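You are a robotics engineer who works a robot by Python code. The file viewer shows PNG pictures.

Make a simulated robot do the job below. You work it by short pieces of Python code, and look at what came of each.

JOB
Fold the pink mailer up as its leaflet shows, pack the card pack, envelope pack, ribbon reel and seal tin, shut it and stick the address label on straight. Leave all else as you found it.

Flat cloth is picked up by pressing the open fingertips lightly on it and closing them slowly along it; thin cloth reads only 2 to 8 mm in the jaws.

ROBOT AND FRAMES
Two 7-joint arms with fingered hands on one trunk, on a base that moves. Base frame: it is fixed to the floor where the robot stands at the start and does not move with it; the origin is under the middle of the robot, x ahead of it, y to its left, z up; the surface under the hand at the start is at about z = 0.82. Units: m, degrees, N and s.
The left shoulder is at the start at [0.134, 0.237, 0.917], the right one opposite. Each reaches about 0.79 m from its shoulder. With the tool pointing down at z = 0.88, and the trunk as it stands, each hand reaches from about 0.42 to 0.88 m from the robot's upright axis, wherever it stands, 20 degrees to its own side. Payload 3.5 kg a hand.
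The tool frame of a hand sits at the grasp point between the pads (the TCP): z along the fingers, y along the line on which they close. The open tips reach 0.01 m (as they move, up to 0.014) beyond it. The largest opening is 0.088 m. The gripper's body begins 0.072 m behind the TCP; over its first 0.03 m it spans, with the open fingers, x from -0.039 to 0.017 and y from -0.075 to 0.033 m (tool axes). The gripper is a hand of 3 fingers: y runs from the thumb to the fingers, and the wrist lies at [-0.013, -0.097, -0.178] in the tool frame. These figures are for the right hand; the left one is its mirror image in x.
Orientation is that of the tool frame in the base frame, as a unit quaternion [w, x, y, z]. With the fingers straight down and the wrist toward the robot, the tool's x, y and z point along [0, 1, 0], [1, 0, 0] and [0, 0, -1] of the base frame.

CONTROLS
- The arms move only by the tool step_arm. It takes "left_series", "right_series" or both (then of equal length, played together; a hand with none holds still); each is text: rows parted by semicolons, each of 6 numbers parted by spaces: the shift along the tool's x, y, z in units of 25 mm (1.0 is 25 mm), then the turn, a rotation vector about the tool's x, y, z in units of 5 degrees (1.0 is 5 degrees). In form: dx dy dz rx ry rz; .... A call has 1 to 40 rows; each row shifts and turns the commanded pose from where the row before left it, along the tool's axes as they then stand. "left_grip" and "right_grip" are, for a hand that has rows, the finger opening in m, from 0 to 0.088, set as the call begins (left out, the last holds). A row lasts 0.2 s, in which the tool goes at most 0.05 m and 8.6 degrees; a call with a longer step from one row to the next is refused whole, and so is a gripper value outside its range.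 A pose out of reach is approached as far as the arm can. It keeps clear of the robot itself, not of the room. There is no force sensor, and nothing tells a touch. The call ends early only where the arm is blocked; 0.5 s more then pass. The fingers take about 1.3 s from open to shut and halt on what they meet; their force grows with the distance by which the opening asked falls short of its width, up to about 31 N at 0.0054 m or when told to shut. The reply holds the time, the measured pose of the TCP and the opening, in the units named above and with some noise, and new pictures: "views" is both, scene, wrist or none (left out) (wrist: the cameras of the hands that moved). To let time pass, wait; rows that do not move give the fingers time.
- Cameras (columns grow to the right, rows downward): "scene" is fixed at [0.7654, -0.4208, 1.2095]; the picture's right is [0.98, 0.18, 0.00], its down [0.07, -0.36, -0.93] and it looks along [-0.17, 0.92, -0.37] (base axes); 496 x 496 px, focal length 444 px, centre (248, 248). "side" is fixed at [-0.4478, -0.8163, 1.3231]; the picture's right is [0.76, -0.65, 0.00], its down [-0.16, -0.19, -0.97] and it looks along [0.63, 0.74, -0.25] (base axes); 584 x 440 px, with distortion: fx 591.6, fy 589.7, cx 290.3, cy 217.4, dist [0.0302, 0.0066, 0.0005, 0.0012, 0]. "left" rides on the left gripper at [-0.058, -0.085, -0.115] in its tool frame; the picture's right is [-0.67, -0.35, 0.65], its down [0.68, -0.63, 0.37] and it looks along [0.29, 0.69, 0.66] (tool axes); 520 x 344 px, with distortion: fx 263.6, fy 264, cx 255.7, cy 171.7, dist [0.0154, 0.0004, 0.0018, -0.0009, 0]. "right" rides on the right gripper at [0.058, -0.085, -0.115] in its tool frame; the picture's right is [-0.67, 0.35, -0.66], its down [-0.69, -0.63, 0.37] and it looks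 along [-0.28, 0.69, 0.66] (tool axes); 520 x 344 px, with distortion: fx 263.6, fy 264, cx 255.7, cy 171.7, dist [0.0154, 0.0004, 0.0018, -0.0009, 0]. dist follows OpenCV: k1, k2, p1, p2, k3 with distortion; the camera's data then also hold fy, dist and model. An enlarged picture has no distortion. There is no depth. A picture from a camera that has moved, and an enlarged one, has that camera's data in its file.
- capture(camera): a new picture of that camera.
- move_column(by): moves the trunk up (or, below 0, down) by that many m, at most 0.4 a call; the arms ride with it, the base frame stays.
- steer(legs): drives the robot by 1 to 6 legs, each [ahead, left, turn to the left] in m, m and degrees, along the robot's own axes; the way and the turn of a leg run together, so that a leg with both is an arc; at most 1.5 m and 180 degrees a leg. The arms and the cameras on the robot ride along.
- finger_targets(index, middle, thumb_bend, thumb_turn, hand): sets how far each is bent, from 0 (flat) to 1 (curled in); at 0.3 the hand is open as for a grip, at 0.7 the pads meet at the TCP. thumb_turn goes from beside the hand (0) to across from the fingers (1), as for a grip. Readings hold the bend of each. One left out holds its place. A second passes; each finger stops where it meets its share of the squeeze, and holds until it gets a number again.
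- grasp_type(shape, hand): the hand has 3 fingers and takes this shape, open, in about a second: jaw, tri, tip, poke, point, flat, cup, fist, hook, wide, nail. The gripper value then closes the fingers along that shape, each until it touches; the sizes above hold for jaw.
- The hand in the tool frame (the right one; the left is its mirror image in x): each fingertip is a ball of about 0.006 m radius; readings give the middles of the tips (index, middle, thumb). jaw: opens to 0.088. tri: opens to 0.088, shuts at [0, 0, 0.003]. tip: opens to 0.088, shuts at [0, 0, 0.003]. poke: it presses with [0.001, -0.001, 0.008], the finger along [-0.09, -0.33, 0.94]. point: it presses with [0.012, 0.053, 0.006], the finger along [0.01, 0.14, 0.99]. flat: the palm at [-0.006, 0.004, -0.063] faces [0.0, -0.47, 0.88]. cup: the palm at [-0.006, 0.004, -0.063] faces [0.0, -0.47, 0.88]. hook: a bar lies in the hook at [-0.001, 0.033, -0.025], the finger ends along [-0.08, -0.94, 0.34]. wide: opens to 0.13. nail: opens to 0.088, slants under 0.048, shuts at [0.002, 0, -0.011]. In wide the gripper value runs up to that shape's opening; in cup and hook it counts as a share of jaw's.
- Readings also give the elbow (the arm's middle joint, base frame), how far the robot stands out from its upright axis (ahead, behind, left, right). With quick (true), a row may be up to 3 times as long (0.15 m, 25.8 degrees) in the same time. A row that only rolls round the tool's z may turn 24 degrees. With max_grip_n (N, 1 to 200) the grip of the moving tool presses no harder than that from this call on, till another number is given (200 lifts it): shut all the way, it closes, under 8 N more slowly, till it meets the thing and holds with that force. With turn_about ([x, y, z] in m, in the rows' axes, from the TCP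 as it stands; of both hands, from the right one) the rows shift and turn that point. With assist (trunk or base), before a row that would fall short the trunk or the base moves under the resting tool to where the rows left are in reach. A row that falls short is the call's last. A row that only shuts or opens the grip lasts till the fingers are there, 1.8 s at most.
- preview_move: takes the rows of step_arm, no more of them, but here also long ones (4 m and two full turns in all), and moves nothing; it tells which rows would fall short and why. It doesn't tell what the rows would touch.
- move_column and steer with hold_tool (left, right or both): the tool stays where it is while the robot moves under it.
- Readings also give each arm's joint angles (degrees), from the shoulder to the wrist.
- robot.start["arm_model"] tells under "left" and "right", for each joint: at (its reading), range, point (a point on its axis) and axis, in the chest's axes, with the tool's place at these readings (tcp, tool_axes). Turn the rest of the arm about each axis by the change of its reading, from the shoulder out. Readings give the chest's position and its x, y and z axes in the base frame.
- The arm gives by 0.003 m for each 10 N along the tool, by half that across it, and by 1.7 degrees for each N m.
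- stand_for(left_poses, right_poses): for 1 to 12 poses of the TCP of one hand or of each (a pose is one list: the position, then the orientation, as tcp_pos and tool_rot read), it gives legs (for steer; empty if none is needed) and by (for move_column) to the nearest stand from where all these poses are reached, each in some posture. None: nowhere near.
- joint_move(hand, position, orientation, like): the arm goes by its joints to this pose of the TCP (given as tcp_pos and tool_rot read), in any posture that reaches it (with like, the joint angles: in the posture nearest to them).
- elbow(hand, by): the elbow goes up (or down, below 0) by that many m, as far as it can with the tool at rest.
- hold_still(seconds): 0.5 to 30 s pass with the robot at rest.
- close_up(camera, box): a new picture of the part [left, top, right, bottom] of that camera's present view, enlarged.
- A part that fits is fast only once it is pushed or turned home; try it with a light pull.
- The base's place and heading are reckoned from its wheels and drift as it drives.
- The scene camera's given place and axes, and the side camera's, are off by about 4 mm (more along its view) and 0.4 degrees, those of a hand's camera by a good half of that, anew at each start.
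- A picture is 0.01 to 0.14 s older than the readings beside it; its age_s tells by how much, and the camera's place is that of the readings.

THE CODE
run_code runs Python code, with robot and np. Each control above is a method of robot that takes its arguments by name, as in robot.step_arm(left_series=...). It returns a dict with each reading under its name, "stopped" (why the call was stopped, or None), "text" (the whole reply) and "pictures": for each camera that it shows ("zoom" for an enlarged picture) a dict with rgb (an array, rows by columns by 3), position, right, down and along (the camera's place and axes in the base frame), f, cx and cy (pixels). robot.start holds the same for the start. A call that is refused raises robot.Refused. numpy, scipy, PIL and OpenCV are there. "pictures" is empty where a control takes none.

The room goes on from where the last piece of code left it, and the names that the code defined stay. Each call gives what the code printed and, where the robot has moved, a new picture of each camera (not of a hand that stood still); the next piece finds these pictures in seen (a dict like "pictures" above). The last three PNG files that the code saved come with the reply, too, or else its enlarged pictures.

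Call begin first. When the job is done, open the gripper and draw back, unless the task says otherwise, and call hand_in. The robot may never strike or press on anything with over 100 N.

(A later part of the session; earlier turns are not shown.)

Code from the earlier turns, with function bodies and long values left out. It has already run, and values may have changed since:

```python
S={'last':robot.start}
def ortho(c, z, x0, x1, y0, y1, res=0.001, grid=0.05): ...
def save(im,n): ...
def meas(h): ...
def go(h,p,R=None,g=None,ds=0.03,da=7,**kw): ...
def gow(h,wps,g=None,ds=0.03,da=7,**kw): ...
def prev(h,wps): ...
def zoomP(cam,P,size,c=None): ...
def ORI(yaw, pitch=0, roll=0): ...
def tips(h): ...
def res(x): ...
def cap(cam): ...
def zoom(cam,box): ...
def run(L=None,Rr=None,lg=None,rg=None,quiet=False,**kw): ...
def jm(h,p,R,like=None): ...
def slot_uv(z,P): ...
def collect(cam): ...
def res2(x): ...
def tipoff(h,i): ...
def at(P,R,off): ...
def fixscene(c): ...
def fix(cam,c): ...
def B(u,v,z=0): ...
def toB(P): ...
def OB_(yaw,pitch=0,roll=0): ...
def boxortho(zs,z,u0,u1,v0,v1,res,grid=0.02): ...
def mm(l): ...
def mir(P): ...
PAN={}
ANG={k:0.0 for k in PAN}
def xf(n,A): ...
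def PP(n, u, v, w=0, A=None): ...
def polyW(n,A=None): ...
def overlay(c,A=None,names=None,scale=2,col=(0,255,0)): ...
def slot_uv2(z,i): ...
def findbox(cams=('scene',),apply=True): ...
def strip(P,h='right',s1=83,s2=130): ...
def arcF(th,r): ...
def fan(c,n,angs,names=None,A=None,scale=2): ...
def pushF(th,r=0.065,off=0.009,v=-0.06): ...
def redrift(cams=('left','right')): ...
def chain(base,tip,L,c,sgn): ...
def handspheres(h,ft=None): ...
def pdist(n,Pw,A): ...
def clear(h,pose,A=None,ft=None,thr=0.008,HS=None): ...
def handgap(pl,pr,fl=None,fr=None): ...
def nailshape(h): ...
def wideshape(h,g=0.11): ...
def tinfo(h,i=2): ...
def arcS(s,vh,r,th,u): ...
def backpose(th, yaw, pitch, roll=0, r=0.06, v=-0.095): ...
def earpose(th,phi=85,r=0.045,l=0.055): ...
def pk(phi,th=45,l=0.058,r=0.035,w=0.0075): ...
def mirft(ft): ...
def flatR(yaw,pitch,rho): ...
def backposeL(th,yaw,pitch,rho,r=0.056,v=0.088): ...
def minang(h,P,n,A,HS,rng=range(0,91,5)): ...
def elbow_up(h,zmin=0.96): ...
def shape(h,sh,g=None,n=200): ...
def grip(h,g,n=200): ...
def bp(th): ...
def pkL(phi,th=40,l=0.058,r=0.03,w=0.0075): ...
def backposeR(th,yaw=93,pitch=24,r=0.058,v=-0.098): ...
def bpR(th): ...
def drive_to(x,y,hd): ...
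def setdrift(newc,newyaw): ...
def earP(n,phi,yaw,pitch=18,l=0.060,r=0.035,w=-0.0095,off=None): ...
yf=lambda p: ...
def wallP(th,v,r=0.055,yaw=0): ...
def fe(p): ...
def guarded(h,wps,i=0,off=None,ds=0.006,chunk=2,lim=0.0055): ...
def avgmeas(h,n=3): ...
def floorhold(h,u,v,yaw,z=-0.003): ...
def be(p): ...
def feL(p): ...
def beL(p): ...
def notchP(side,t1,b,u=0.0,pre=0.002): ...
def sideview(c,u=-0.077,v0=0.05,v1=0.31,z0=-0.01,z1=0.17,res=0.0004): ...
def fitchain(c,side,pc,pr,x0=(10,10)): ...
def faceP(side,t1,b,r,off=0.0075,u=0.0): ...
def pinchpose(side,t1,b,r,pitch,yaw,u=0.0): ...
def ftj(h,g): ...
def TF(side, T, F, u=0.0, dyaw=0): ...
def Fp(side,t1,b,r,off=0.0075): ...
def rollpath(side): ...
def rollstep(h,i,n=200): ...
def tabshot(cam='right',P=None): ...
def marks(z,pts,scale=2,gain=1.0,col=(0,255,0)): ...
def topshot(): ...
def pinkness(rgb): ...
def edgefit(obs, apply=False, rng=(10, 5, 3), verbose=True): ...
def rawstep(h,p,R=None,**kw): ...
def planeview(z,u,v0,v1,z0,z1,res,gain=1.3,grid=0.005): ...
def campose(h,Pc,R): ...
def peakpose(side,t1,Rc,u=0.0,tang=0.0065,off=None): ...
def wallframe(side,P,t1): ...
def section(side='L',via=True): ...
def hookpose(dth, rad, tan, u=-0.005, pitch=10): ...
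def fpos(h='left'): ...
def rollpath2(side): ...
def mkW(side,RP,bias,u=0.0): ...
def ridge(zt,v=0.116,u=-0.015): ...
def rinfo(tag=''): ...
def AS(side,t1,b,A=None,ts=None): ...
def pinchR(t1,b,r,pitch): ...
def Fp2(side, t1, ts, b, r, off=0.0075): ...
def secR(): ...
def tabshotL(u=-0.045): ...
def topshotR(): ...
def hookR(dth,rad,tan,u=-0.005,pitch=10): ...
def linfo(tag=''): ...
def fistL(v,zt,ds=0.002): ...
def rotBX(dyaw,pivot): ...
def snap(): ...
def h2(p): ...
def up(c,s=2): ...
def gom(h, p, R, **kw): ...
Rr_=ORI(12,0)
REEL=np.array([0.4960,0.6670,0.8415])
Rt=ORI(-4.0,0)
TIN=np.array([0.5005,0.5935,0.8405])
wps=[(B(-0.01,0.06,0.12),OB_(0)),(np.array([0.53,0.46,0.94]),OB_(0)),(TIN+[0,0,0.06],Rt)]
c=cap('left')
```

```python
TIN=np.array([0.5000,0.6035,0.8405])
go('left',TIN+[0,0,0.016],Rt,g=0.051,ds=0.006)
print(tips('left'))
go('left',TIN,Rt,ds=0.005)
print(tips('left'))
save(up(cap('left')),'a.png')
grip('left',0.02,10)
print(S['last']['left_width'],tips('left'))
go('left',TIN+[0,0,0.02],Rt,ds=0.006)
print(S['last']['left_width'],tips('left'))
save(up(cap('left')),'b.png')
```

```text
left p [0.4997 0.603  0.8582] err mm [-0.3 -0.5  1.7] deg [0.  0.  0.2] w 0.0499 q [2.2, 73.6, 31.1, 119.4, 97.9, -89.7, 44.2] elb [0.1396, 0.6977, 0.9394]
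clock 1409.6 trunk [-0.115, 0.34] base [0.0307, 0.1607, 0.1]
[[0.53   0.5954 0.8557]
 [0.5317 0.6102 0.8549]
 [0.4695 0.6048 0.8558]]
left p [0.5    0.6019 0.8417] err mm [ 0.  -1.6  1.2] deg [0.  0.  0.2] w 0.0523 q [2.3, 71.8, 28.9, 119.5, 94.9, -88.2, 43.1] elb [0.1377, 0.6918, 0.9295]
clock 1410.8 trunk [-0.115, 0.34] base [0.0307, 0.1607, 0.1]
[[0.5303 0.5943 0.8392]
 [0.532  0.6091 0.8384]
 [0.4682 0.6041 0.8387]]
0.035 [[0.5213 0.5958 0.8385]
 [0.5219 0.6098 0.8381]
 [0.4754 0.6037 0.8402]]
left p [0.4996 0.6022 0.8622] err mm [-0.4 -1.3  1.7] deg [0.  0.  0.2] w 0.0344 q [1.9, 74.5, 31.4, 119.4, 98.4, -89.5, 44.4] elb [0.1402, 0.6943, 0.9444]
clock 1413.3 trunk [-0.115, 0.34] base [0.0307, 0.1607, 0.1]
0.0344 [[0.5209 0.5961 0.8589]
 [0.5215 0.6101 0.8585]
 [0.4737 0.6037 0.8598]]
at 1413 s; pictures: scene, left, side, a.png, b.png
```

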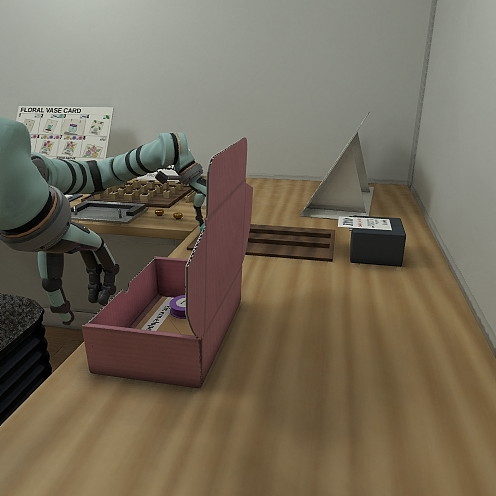

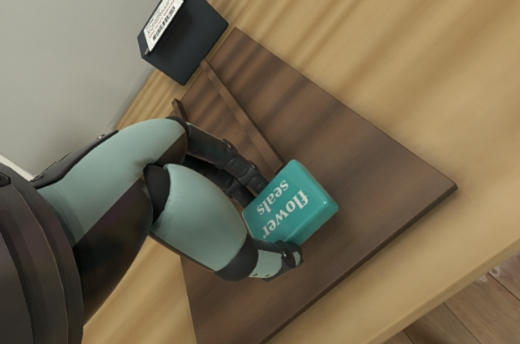

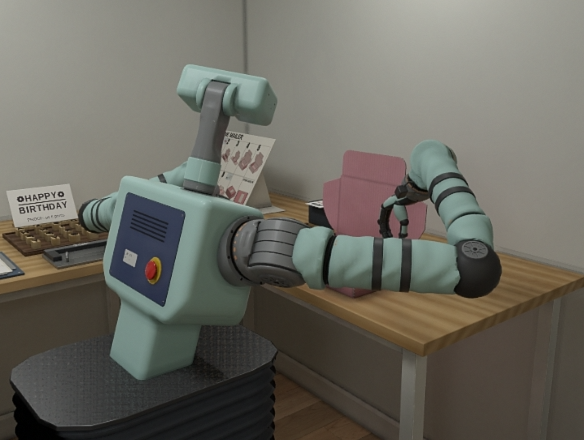

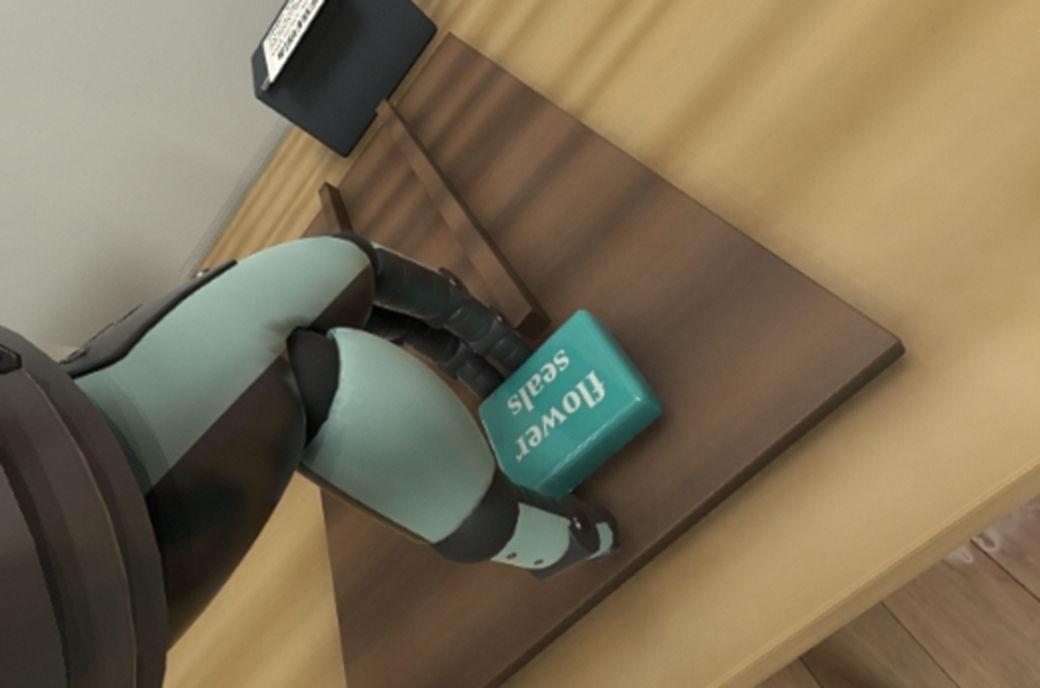

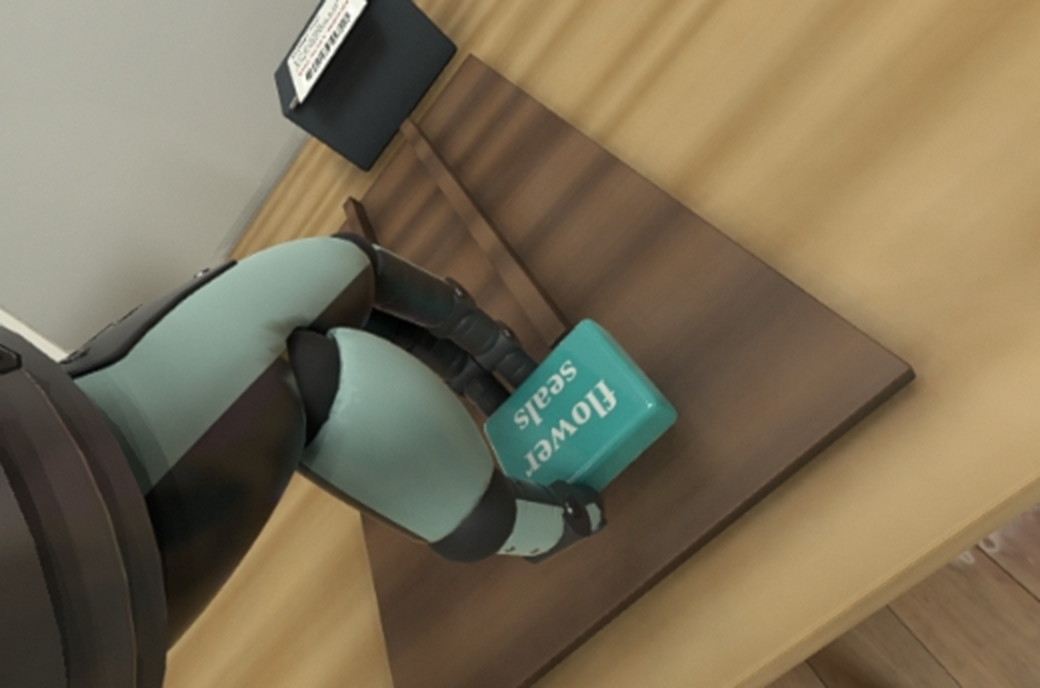

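```python
gow('left',[(TIN+[0,0,0.085],Rt),(np.array([0.535,0.46,0.94]),OB_(0)),(B(-0.005,-0.0235,0.12),OB_(0)),(B(0.009,-0.0235,0.10),OB_(0)),(B(0.009,-0.0235,0.046),OB_(0))],ds=0.022)
print(S['last']['left_width'],toB(meas('left')[0]))
gow('left',[(B(0.009,-0.0235,0.0358),OB_(0))],ds=0.004)
print(toB(meas('left')[0]))
save(up(zoomP('scene',B(0.0,0.0,0.04),110)),'a.png')
grip('left',0.054,10)
gow('left',[(B(0.009,-0.0235,0.055),OB_(0))],ds=0.008)
gow('left',[(B(0.0,0.0,0.115),OB_(0)),(B(-0.02,0.05,0.13),OB_(0))],ds=0.02)
cPk=cap('left'); save(up(cPk),'b.png')
save(up(cap('right')),'c.png')
```

```text
left p [0.5563 0.1508 0.8664] err mm [ 0.9 -2.2  0.4] deg [0.  0.2 0.1] w 0.034 q [95.6, 35.5, -62.2, 111.9, 93.3, -125.0, 130.9] elb [0.4512, 0.45, 1.0015]
clock 1420.6 trunk [-0.115, 0.34] base [0.0307, 0.1607, 0.1]
0.034 [ 0.0099 -0.0257  0.0464]
left p [0.5566 0.1523 0.856 ] err mm [ 1.2 -0.7  0.2] deg [0.  0.2 0.1] w 0.0341 q [94.4, 35.1, -62.8, 111.8, 91.4, -124.2, 130.5] elb [0.4503, 0.4492, 0.9905]
clock 1421.5 trunk [-0.115, 0.34] base [0.0307, 0.1607, 0.1]
[ 0.0102 -0.0242  0.036 ]
left p [0.5573 0.1511 0.877 ] err mm [ 1.9 -1.9  2. ] deg [0.  0.2 0.1] w 0.054 q [97.1, 35.9, -62.1, 111.7, 94.9, -125.1, 131.0] elb [0.4513, 0.4503, 1.0092]
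clock 1423.7 trunk [-0.115, 0.34] base [0.0307, 0.1607, 0.1]
left p [0.5284 0.2266 0.9503] err mm [ 0.1 -0.6  0.3] deg [-0.1  0.1 -0. ] w 0.054 q [102.7, 52.9, -56.3, 124.0, 111.4, -126.9, 131.7] elb [0.4273, 0.5219, 1.07]
clock 1425.6 trunk [-0.115, 0.34] base [0.0307, 0.1607, 0.1]
at 1426 s; pictures: scene, left, side, a.png, b.png, c.png
```

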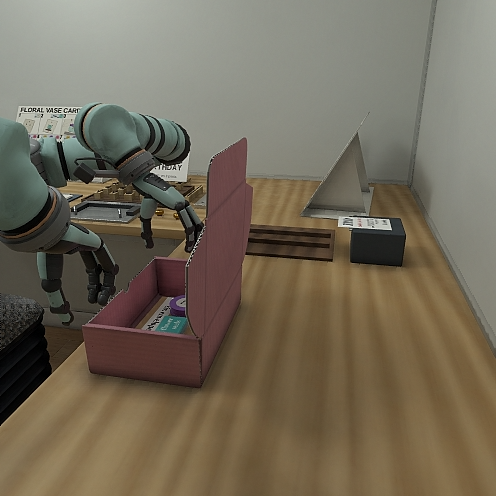

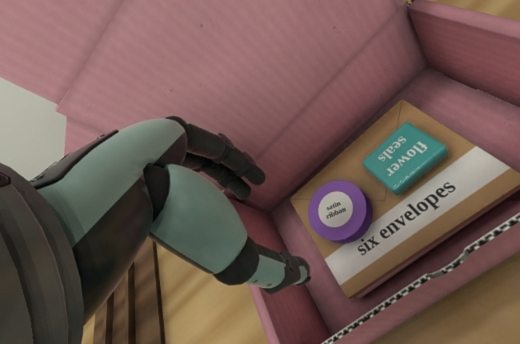

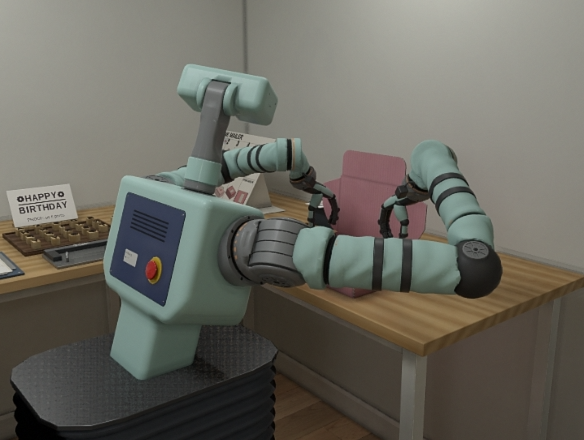

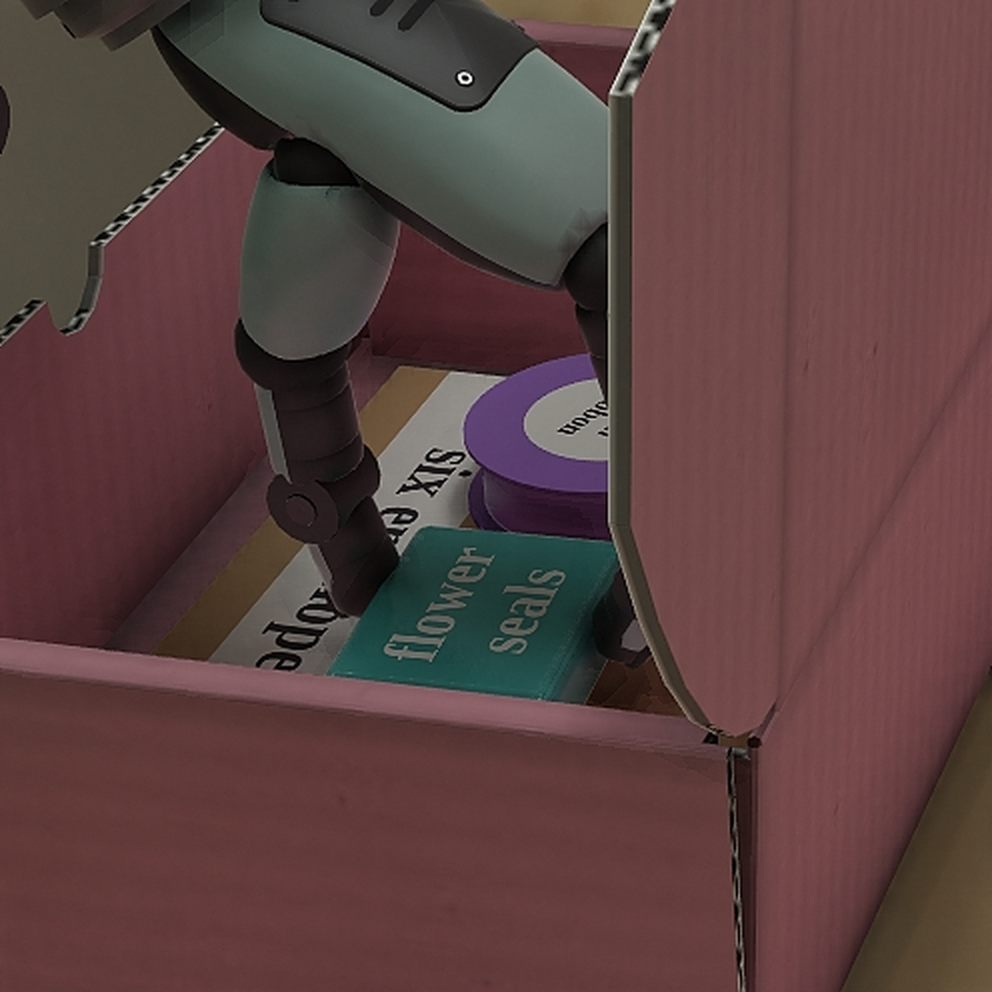

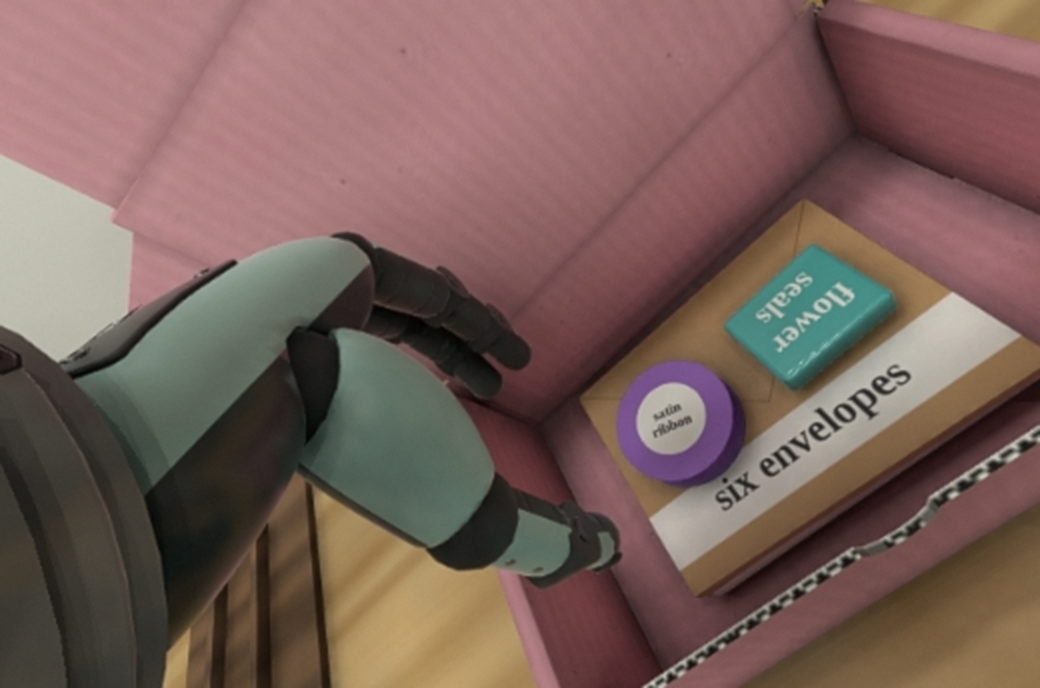

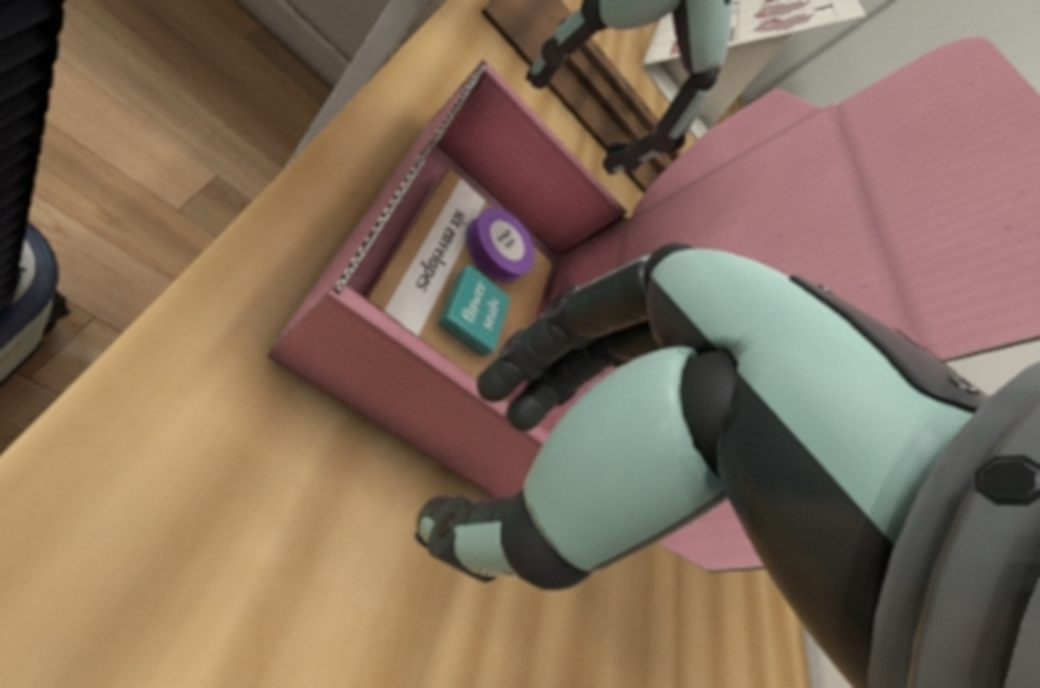

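```python
print(ANG)
for k,v in PAN.items(): print(k,v)
cS=cap('scene'); cSide=cap('side'); cR=cap('right')
save(overlay(cS,ANG,None,2) if False else overlay(cS,ANG),'a.png')
save(overlay(cR,ANG),'b.png')
save(overlay(zoomP('side',B(0.08,0,0.18),150),ANG),'c.png')
```

```text
{'base': 0.0, 'front': 90.5, 'back': 90, 'lid': -4, 'tuck': 0.0, 'feL': 90, 'beL': 90, 'sideL': 90, 'stripL': 88, 'rollL': 92, 'dustL': 0.0, 'feR': 90, 'beR': 90, 'sideR': 90, 'stripR': 88, 'rollR': 92, 'dustR': 0.0}
base (None, None, None, array([[-0.08, -0.12],
       [ 0.08, -0.12],
       [ 0.08,  0.12],
       [-0.08,  0.12]]))
front ('base', (-0.08, 0), (-1, 0), array([[-0.08 , -0.117],
       [-0.154, -0.117],
       [-0.154,  0.117],
       [-0.08 ,  0.117]]))
back ('base', (0.08, 0), (1, 0), array([[ 0.08 , -0.117],
       [ 0.155, -0.117],
       [ 0.155,  0.117],
       [ 0.08 ,  0.117]]))
lid ('back', (0.155, 0), (1, 0), array([[ 0.155, -0.11 ],
       [ 0.31 , -0.11 ],
       [ 0.31 ,  0.11 ],
       [ 0.155,  0.11 ]]))
tuck ('lid', (0.31, 0), (1, 0), array([[ 0.31  , -0.1055],
       [ 0.36  , -0.1055],
       [ 0.374 , -0.099 ],
       [ 0.38  , -0.085 ],
       [ 0.38  ,  0.085 ],
       [ 0.374 ,  0.099 ],
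       [ 0.36  ,  0.1055],
       [ 0.31  ,  0.1055]]))
feL ('front', (0, 0.117), (0, 1), array([[-0.083,  0.117],
       [-0.083,  0.193],
       [-0.136,  0.193],
       [-0.149,  0.168],
       [-0.152,  0.117]]))
beL ('back', (0, 0.117), (0, 1), array([[0.083, 0.117],
       [0.083, 0.193],
       [0.136, 0.193],
       [0.149, 0.168],
       [0.152, 0.117]]))
sideL ('base', (0, 0.12), (0, 1), array([[-0.081 ,  0.12  ],
       [-0.081 ,  0.1965],
       [ 0.081 ,  0.1965],
       [ 0.081 ,  0.12  ]]))
stripL ('sideL', (0, 0.1965), (0, 1), array([[-0.0775,  0.1965],
       [-0.0775,  0.2025],
       [ 0.0775,  0.2025],
       [ 0.0775,  0.1965]]))
rollL ('stripL', (0, 0.2025), (0, 1), array([[-0.077 ,  0.2025],
       [-0.074 ,  0.276 ],
       [ 0.074 ,  0.276 ],
       [ 0.077 ,  0.2025]]))
dustL ('lid', (0, 0.11), (0, 1), array([[0.158, 0.11 ],
       [0.165, 0.135],
       [0.19 , 0.158],
       [0.223, 0.176],
       [0.28 , 0.176],
       [0.303, 0.11 ]]))
feR ('front', (0, -0.117), (0, -1), array([[-0.083, -0.117],
       [-0.083, -0.193],
       [-0.136, -0.193],
       [-0.149, -0.168],
       [-0.152, -0.117]]))
beR ('back', (0, -0.117), (0, -1), array([[ 0.083, -0.117],
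       [ 0.083, -0.193],
       [ 0.136, -0.193],
       [ 0.149, -0.168],
       [ 0.152, -0.117]]))
sideR ('base', (0, -0.12), (0, -1), array([[-0.081 , -0.12  ],
       [-0.081 , -0.1965],
       [ 0.081 , -0.1965],
       [ 0.081 , -0.12  ]]))
stripR ('sideR', (0, -0.1965), (0, -1), array([[-0.0775, -0.1965],
       [-0.0775, -0.2025],
       [ 0.0775, -0.2025],
       [ 0.0775, -0.1965]]))
rollR ('stripR', (0, -0.2025), (0, -1), array([[-0.077 , -0.2025],
       [-0.074 , -0.276 ],
       [ 0.074 , -0.276 ],
       [ 0.077 , -0.2025]]))
dustR ('lid', (0, -0.11), (0, -1), array([[ 0.158, -0.11 ],
       [ 0.165, -0.135],
       [ 0.19 , -0.158],
       [ 0.223, -0.176],
       [ 0.28 , -0.176],
       [ 0.303, -0.11 ]]))
at 1426 s; pictures: a.png, b.png, c.png
```

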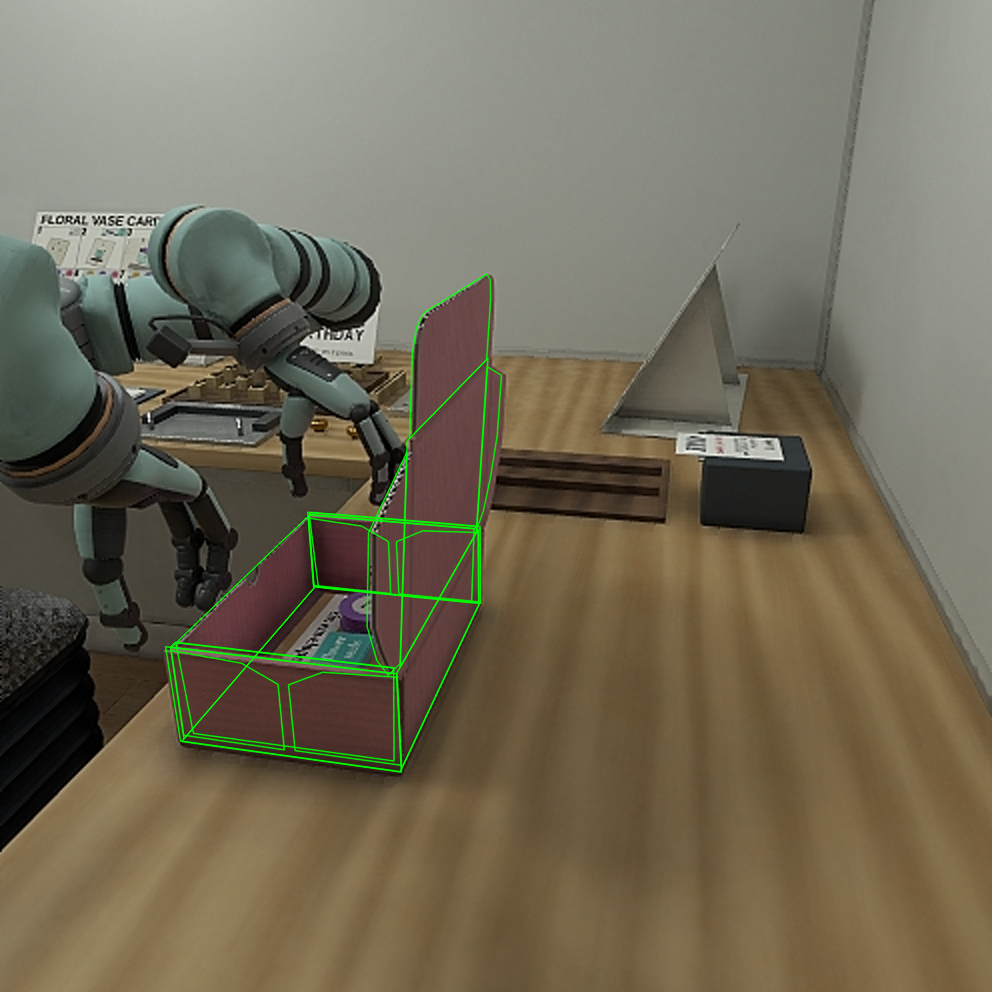

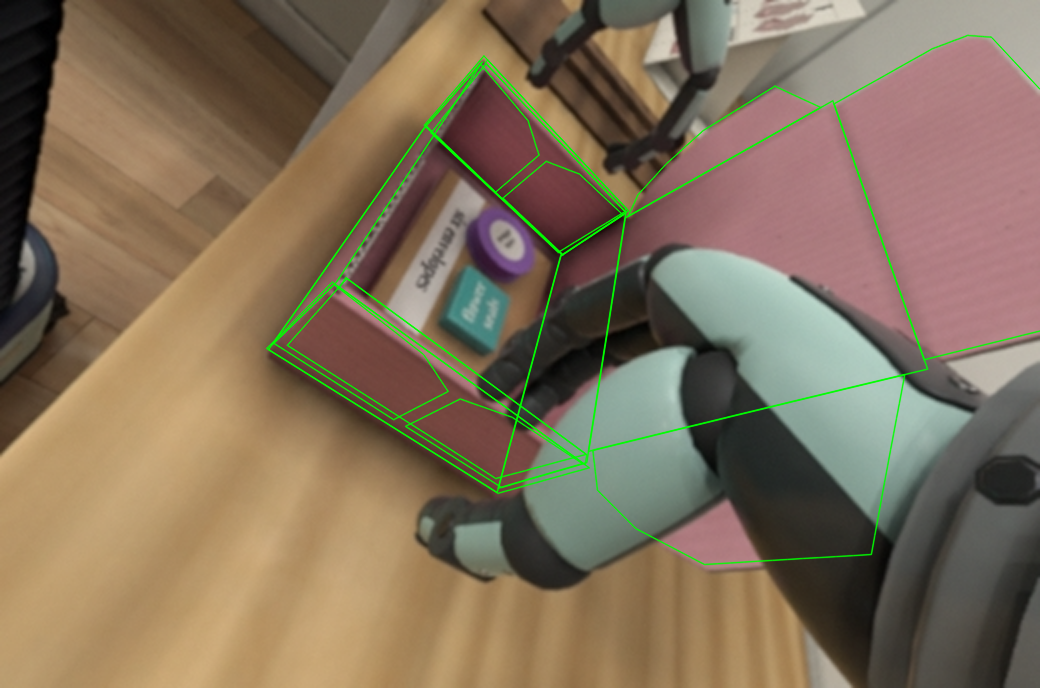

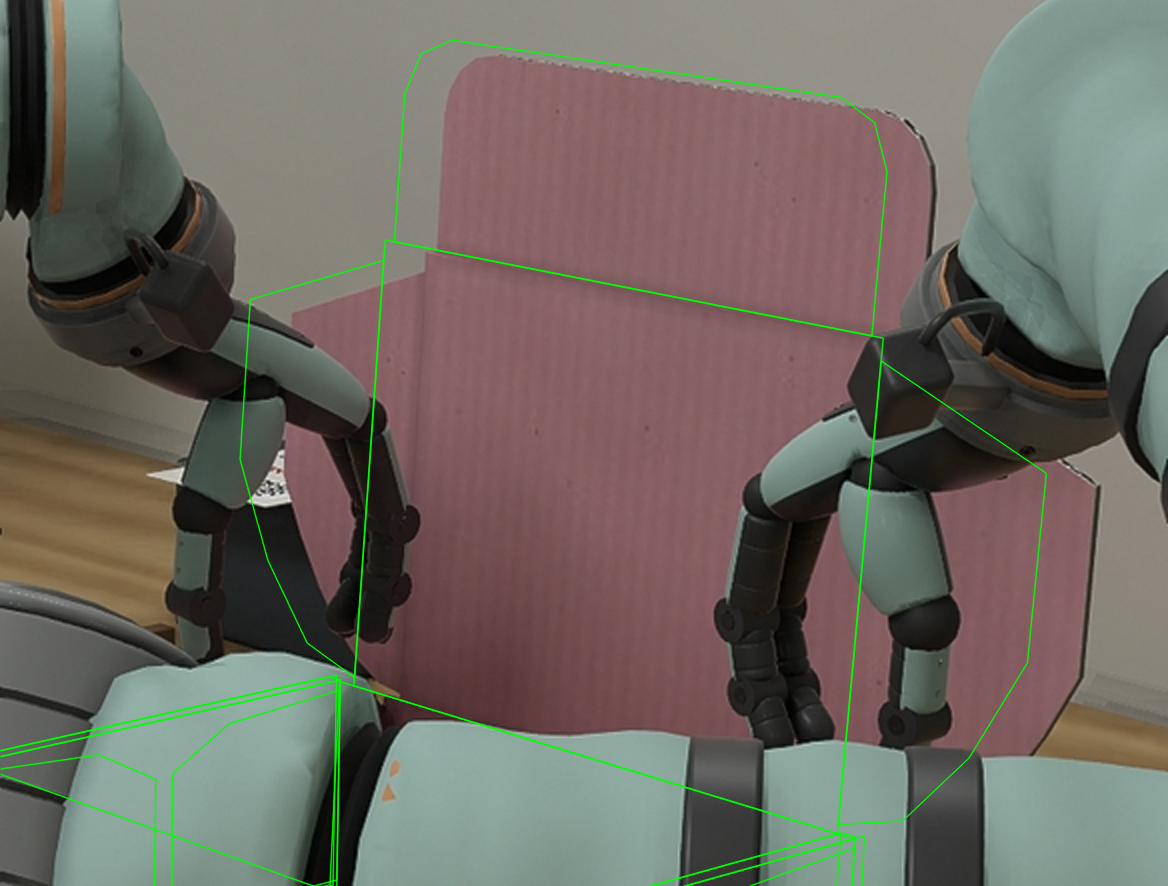

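```python
def AA(**kw):
    A=dict(ANG); A.update(kw); return A
def tuckpose(th,ph,r=0.055,v=0.0,lag=0,yaw=0):
    A=AA(tuck=th,lid=ph)
    return PP('tuck',0.31+r,v,0,A), OB_(yaw,th+ph-lag)
print(toB(PP('tuck',0.38,0,0,ANG)),toB(PP('tuck',0.31,0,0,ANG)),toB(PP('lid',0.155,0,0,ANG)), toB(PP('lid',0.31,0,0.01,ANG)))
p0,R0=tuckpose(0,-4)
wps=[(B(-0.02,0.03,0.30),OB_(0)),(p0+[0,0,0.035],R0),(p0,R0)]+[tuckpose(t,-5) for t in (20,40,60,75,85)]+[(tuckpose(130,-5)[0],OB_(0,60))]
prev('left',wps)
def poselist(p,R):
    from scipy.spatial.transform import Rotation as Rot
    q=Rot.from_matrix(R).as_quat() if isinstance(R,np.ndarray) else R.as_quat()
    return [float(x) for x in p]+[float(q[3]),float(q[0]),float(q[1]),float(q[2])]
print(type(R0))
r=robot.stand_for(left_poses=[poselist(*w) for w in wps[1:]]); print(r['text'])
r=robot.stand_for(right_poses=[poselist(*w) for w in wps[1:]]); print(r['text'])
prev('right',[(B(-0.03,-0.15,0.30),OB_(40))]+wps[1:])
```

```text
[ 0.0957 -0.      0.3025] [ 0.0908 -0.      0.2326] [ 0.08  -0.     0.078] [ 0.0808 -0.      0.2333]
every row is in reach
left fingertips at the last pose, as now bent (base frame): [[0.615, 0.169, 1.05], [0.615, 0.184, 1.05], [0.581, 0.175, 0.992]]
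<class 'numpy.ndarray'>
legs: [[0.075, 0.0, 0.0]]
by: 0.0
legs: [[0.075, 0.075, 0.0]]
by: 0.0
right hand would fall short: row 5, 6, 7, 8, 9 (row 5: the arm would meet the other arm; short by 0.009 m and 10.0 degrees; another posture of the arm reaches the last pose; with assist the robot looks for a place from which the rows are in reach)
right fingertips at the last pose, as now bent (base frame): [[0.61, 0.18, 1.037], [0.609, 0.166, 1.037], [0.585, 0.175, 0.997]]
at 1426 s; pictures: scene, side
```

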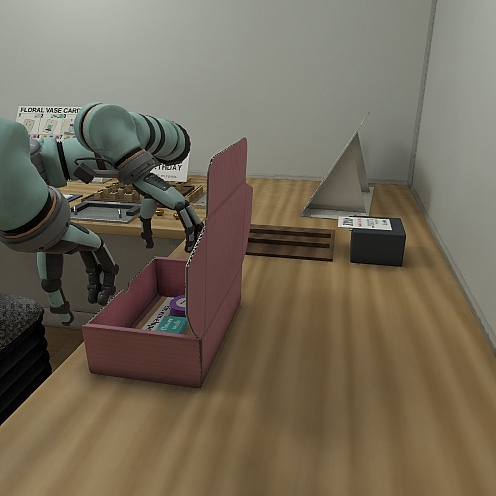

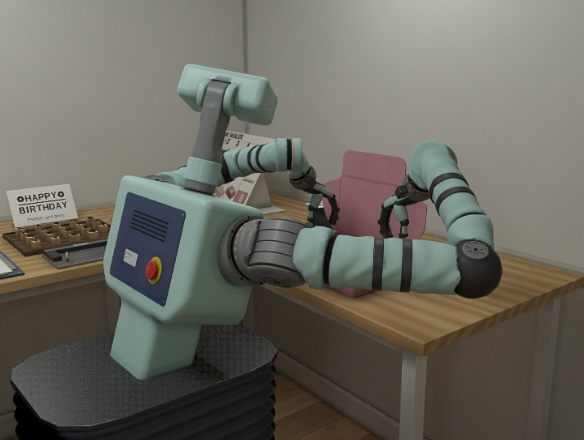

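```python
gow('left',[(B(-0.02,0.03,0.28),OB_(0)),(B(0.02,0.0,0.335),OB_(0)),(p0+[0,0,0.045],R0)],g=0.035)
gow('left',[(p0+[0,0,0.005],R0)],ds=0.012)
print([toB(t) for t in tips('left')])
def sview(P=None,size=200,A=None,names=None):
    z=zoomP('scene',B(0.04,0,0.19) if P is None else P,size)
    return overlay(z,A if A is not None else ANG,names or ['lid','tuck','sideR','back'])
save(sview(),'a.png'); save(overlay(cap('left'),ANG,['lid','tuck','dustR']),'b.png')
```

```text
left p [0.6415 0.1732 1.1535] err mm [-0.1 -1.2  1. ] deg [ 0.1 -0.1 -0. ] w 0.0352 q [127.4, 31.2, -47.9, 60.3, 117.4, -136.4, 100.7] elb [0.4288, 0.3839, 1.166]
clock 1429.0 trunk [-0.115, 0.34] base [0.0307, 0.1607, 0.1]
left p [0.6428 0.1735 1.1138] err mm [ 1.2 -0.9  1.3] deg [ 0.1 -0.1 -0. ] w 0.0352 q [121.0, 32.8, -47.3, 69.2, 115.0, -135.1, 104.2] elb [0.438, 0.3999, 1.1421]
clock 1430.3 trunk [-0.115, 0.34] base [0.0307, 0.1607, 0.1]
[array([ 0.1185, -0.0058,  0.2895]), array([0.1195, 0.0092, 0.2886]), array([ 0.0708, -0.001 ,  0.2922])]
at 1430 s; pictures: scene, left, side, a.png, b.png
```

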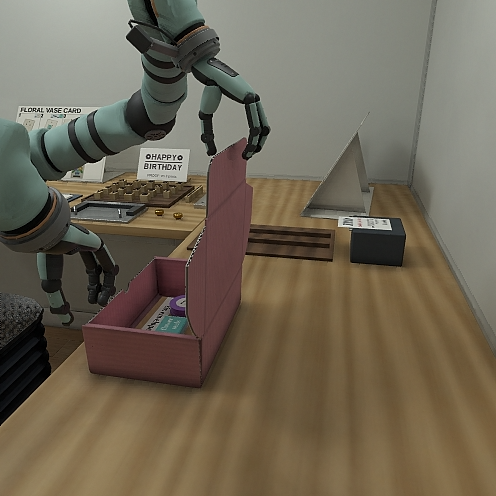

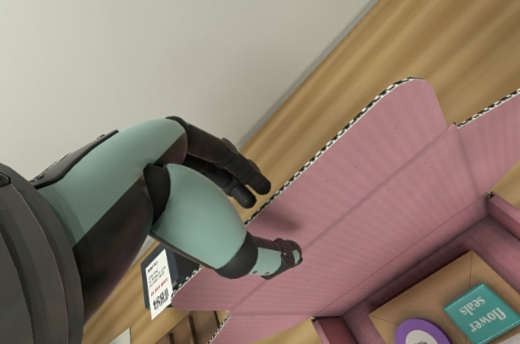

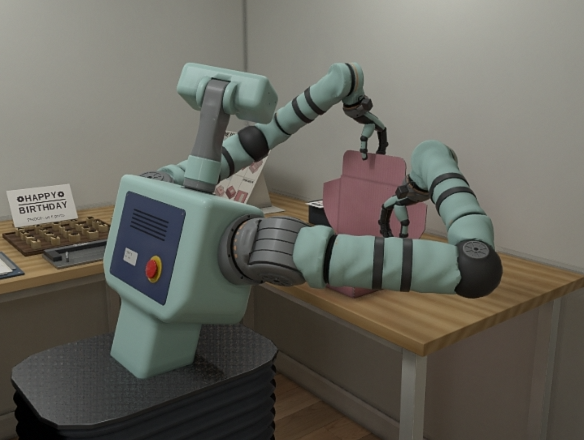

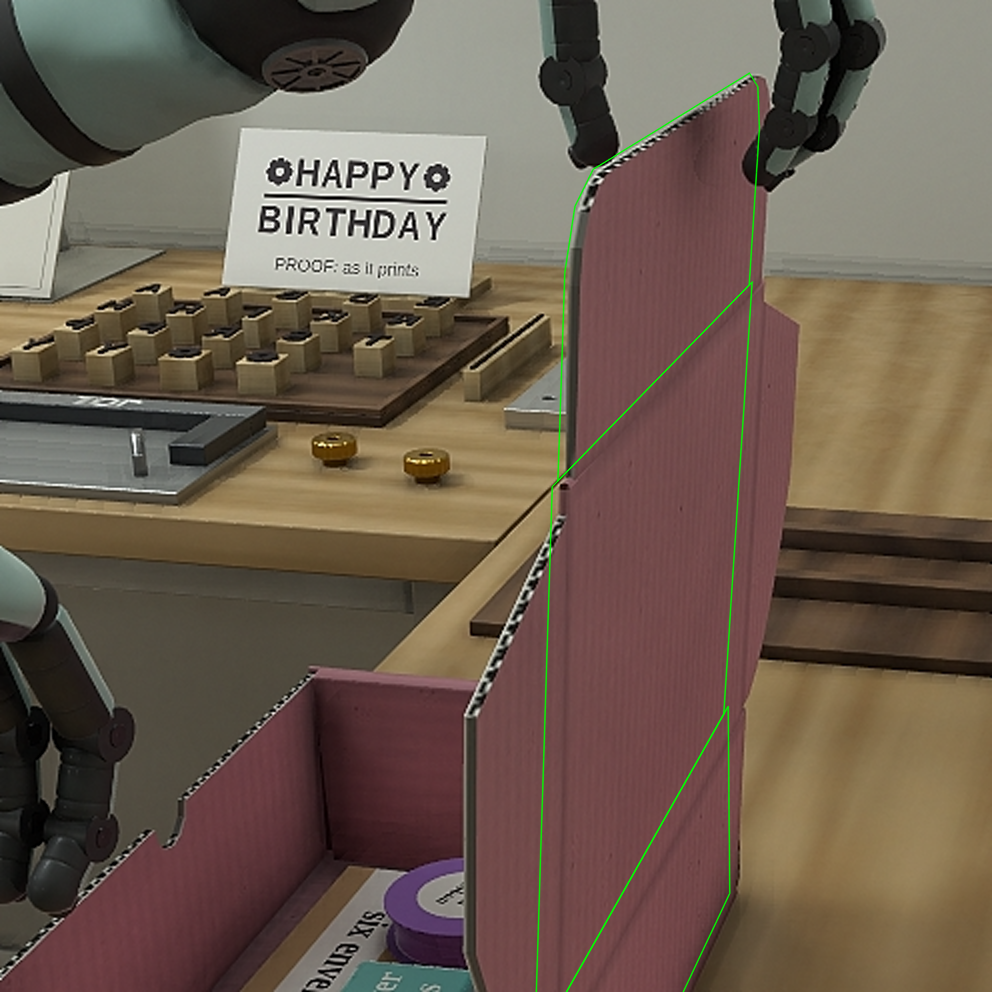

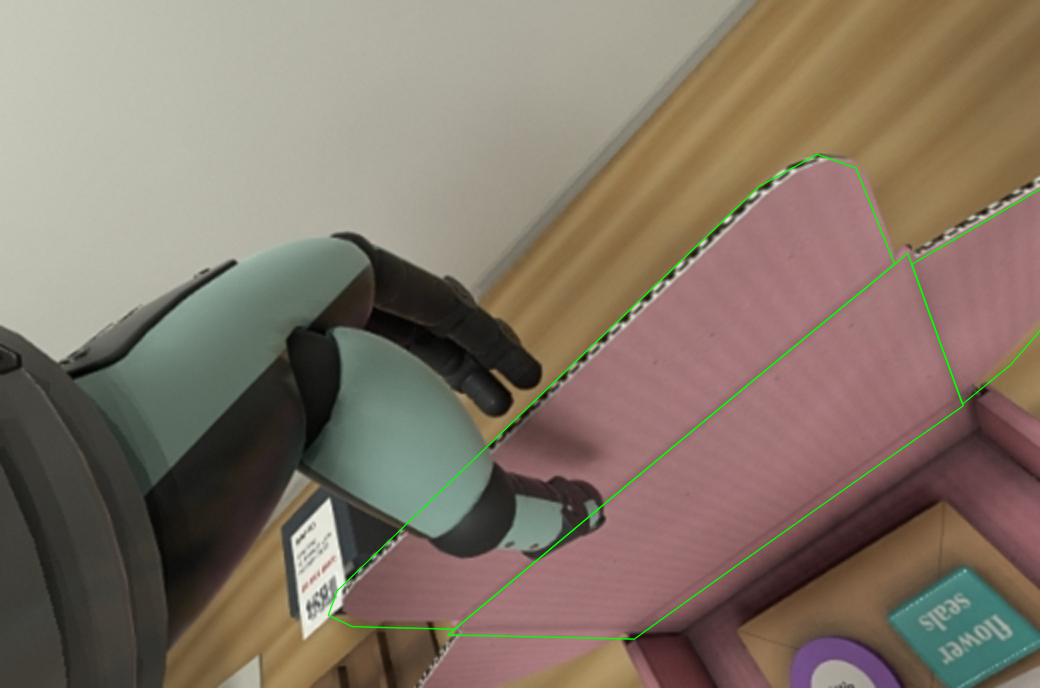

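```python
RT=0.058
go('left',*tuckpose(0,-4,RT),ds=0.005)
grip('left',0.0,15)
print(S['last']['left_width'],[toB(t) for t in tips('left')])
gow('left',[tuckpose(t,-4,RT) for t in (5,10,15,20,25)],ds=0.008,da=5)
save(sview(A=AA(tuck=25)),'a.png')
gow('left',[tuckpose(t,-4,RT) for t in (30,35,40,45)],ds=0.008,da=5)
print(S['last']['left_width'])
save(sview(A=AA(tuck=45)),'b.png'); save(overlay(cap('left'),AA(tuck=45),['lid','tuck','dustR']),'c.png')
```

```text
left p [0.643  0.1724 1.1115] err mm [ 1.2 -2.   1. ] deg [ 0.  -0.   0.1] w 0.0352 q [120.8, 32.7, -47.3, 69.2, 114.8, -134.9, 104.1] elb [0.4381, 0.4019, 1.1409]
clock 1430.7 trunk [-0.115, 0.34] base [0.0307, 0.1607, 0.1]
0.0 [array([ 0.0974, -0.0069,  0.2883]), array([0.0999, 0.0073, 0.2895]), array([ 0.0879, -0.0019,  0.289 ])]
left p [0.6151 0.175  1.1104] err mm [-1.9  0.   3.6] deg [-0.  -0.  -0.1] w 0.0 q [114.5, 40.8, -49.1, 101.3, 95.3, -129.7, 116.4] elb [0.4418, 0.4504, 1.121]
clock 1434.1 trunk [-0.115, 0.34] base [0.0307, 0.1607, 0.1]
left p [0.5961 0.1745 1.1024] err mm [-3.7 -0.9  6. ] deg [-0.3 -0.2 -0.1] w 0.0 q [111.0, 43.2, -53.5, 119.1, 77.0, -132.9, 127.0] elb [0.446, 0.4664, 1.0922]
clock 1435.3 trunk [-0.115, 0.34] base [0.0307, 0.1607, 0.1]
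0.0
at 1435 s; pictures: scene, left, side, a.png, b.png, c.png
```

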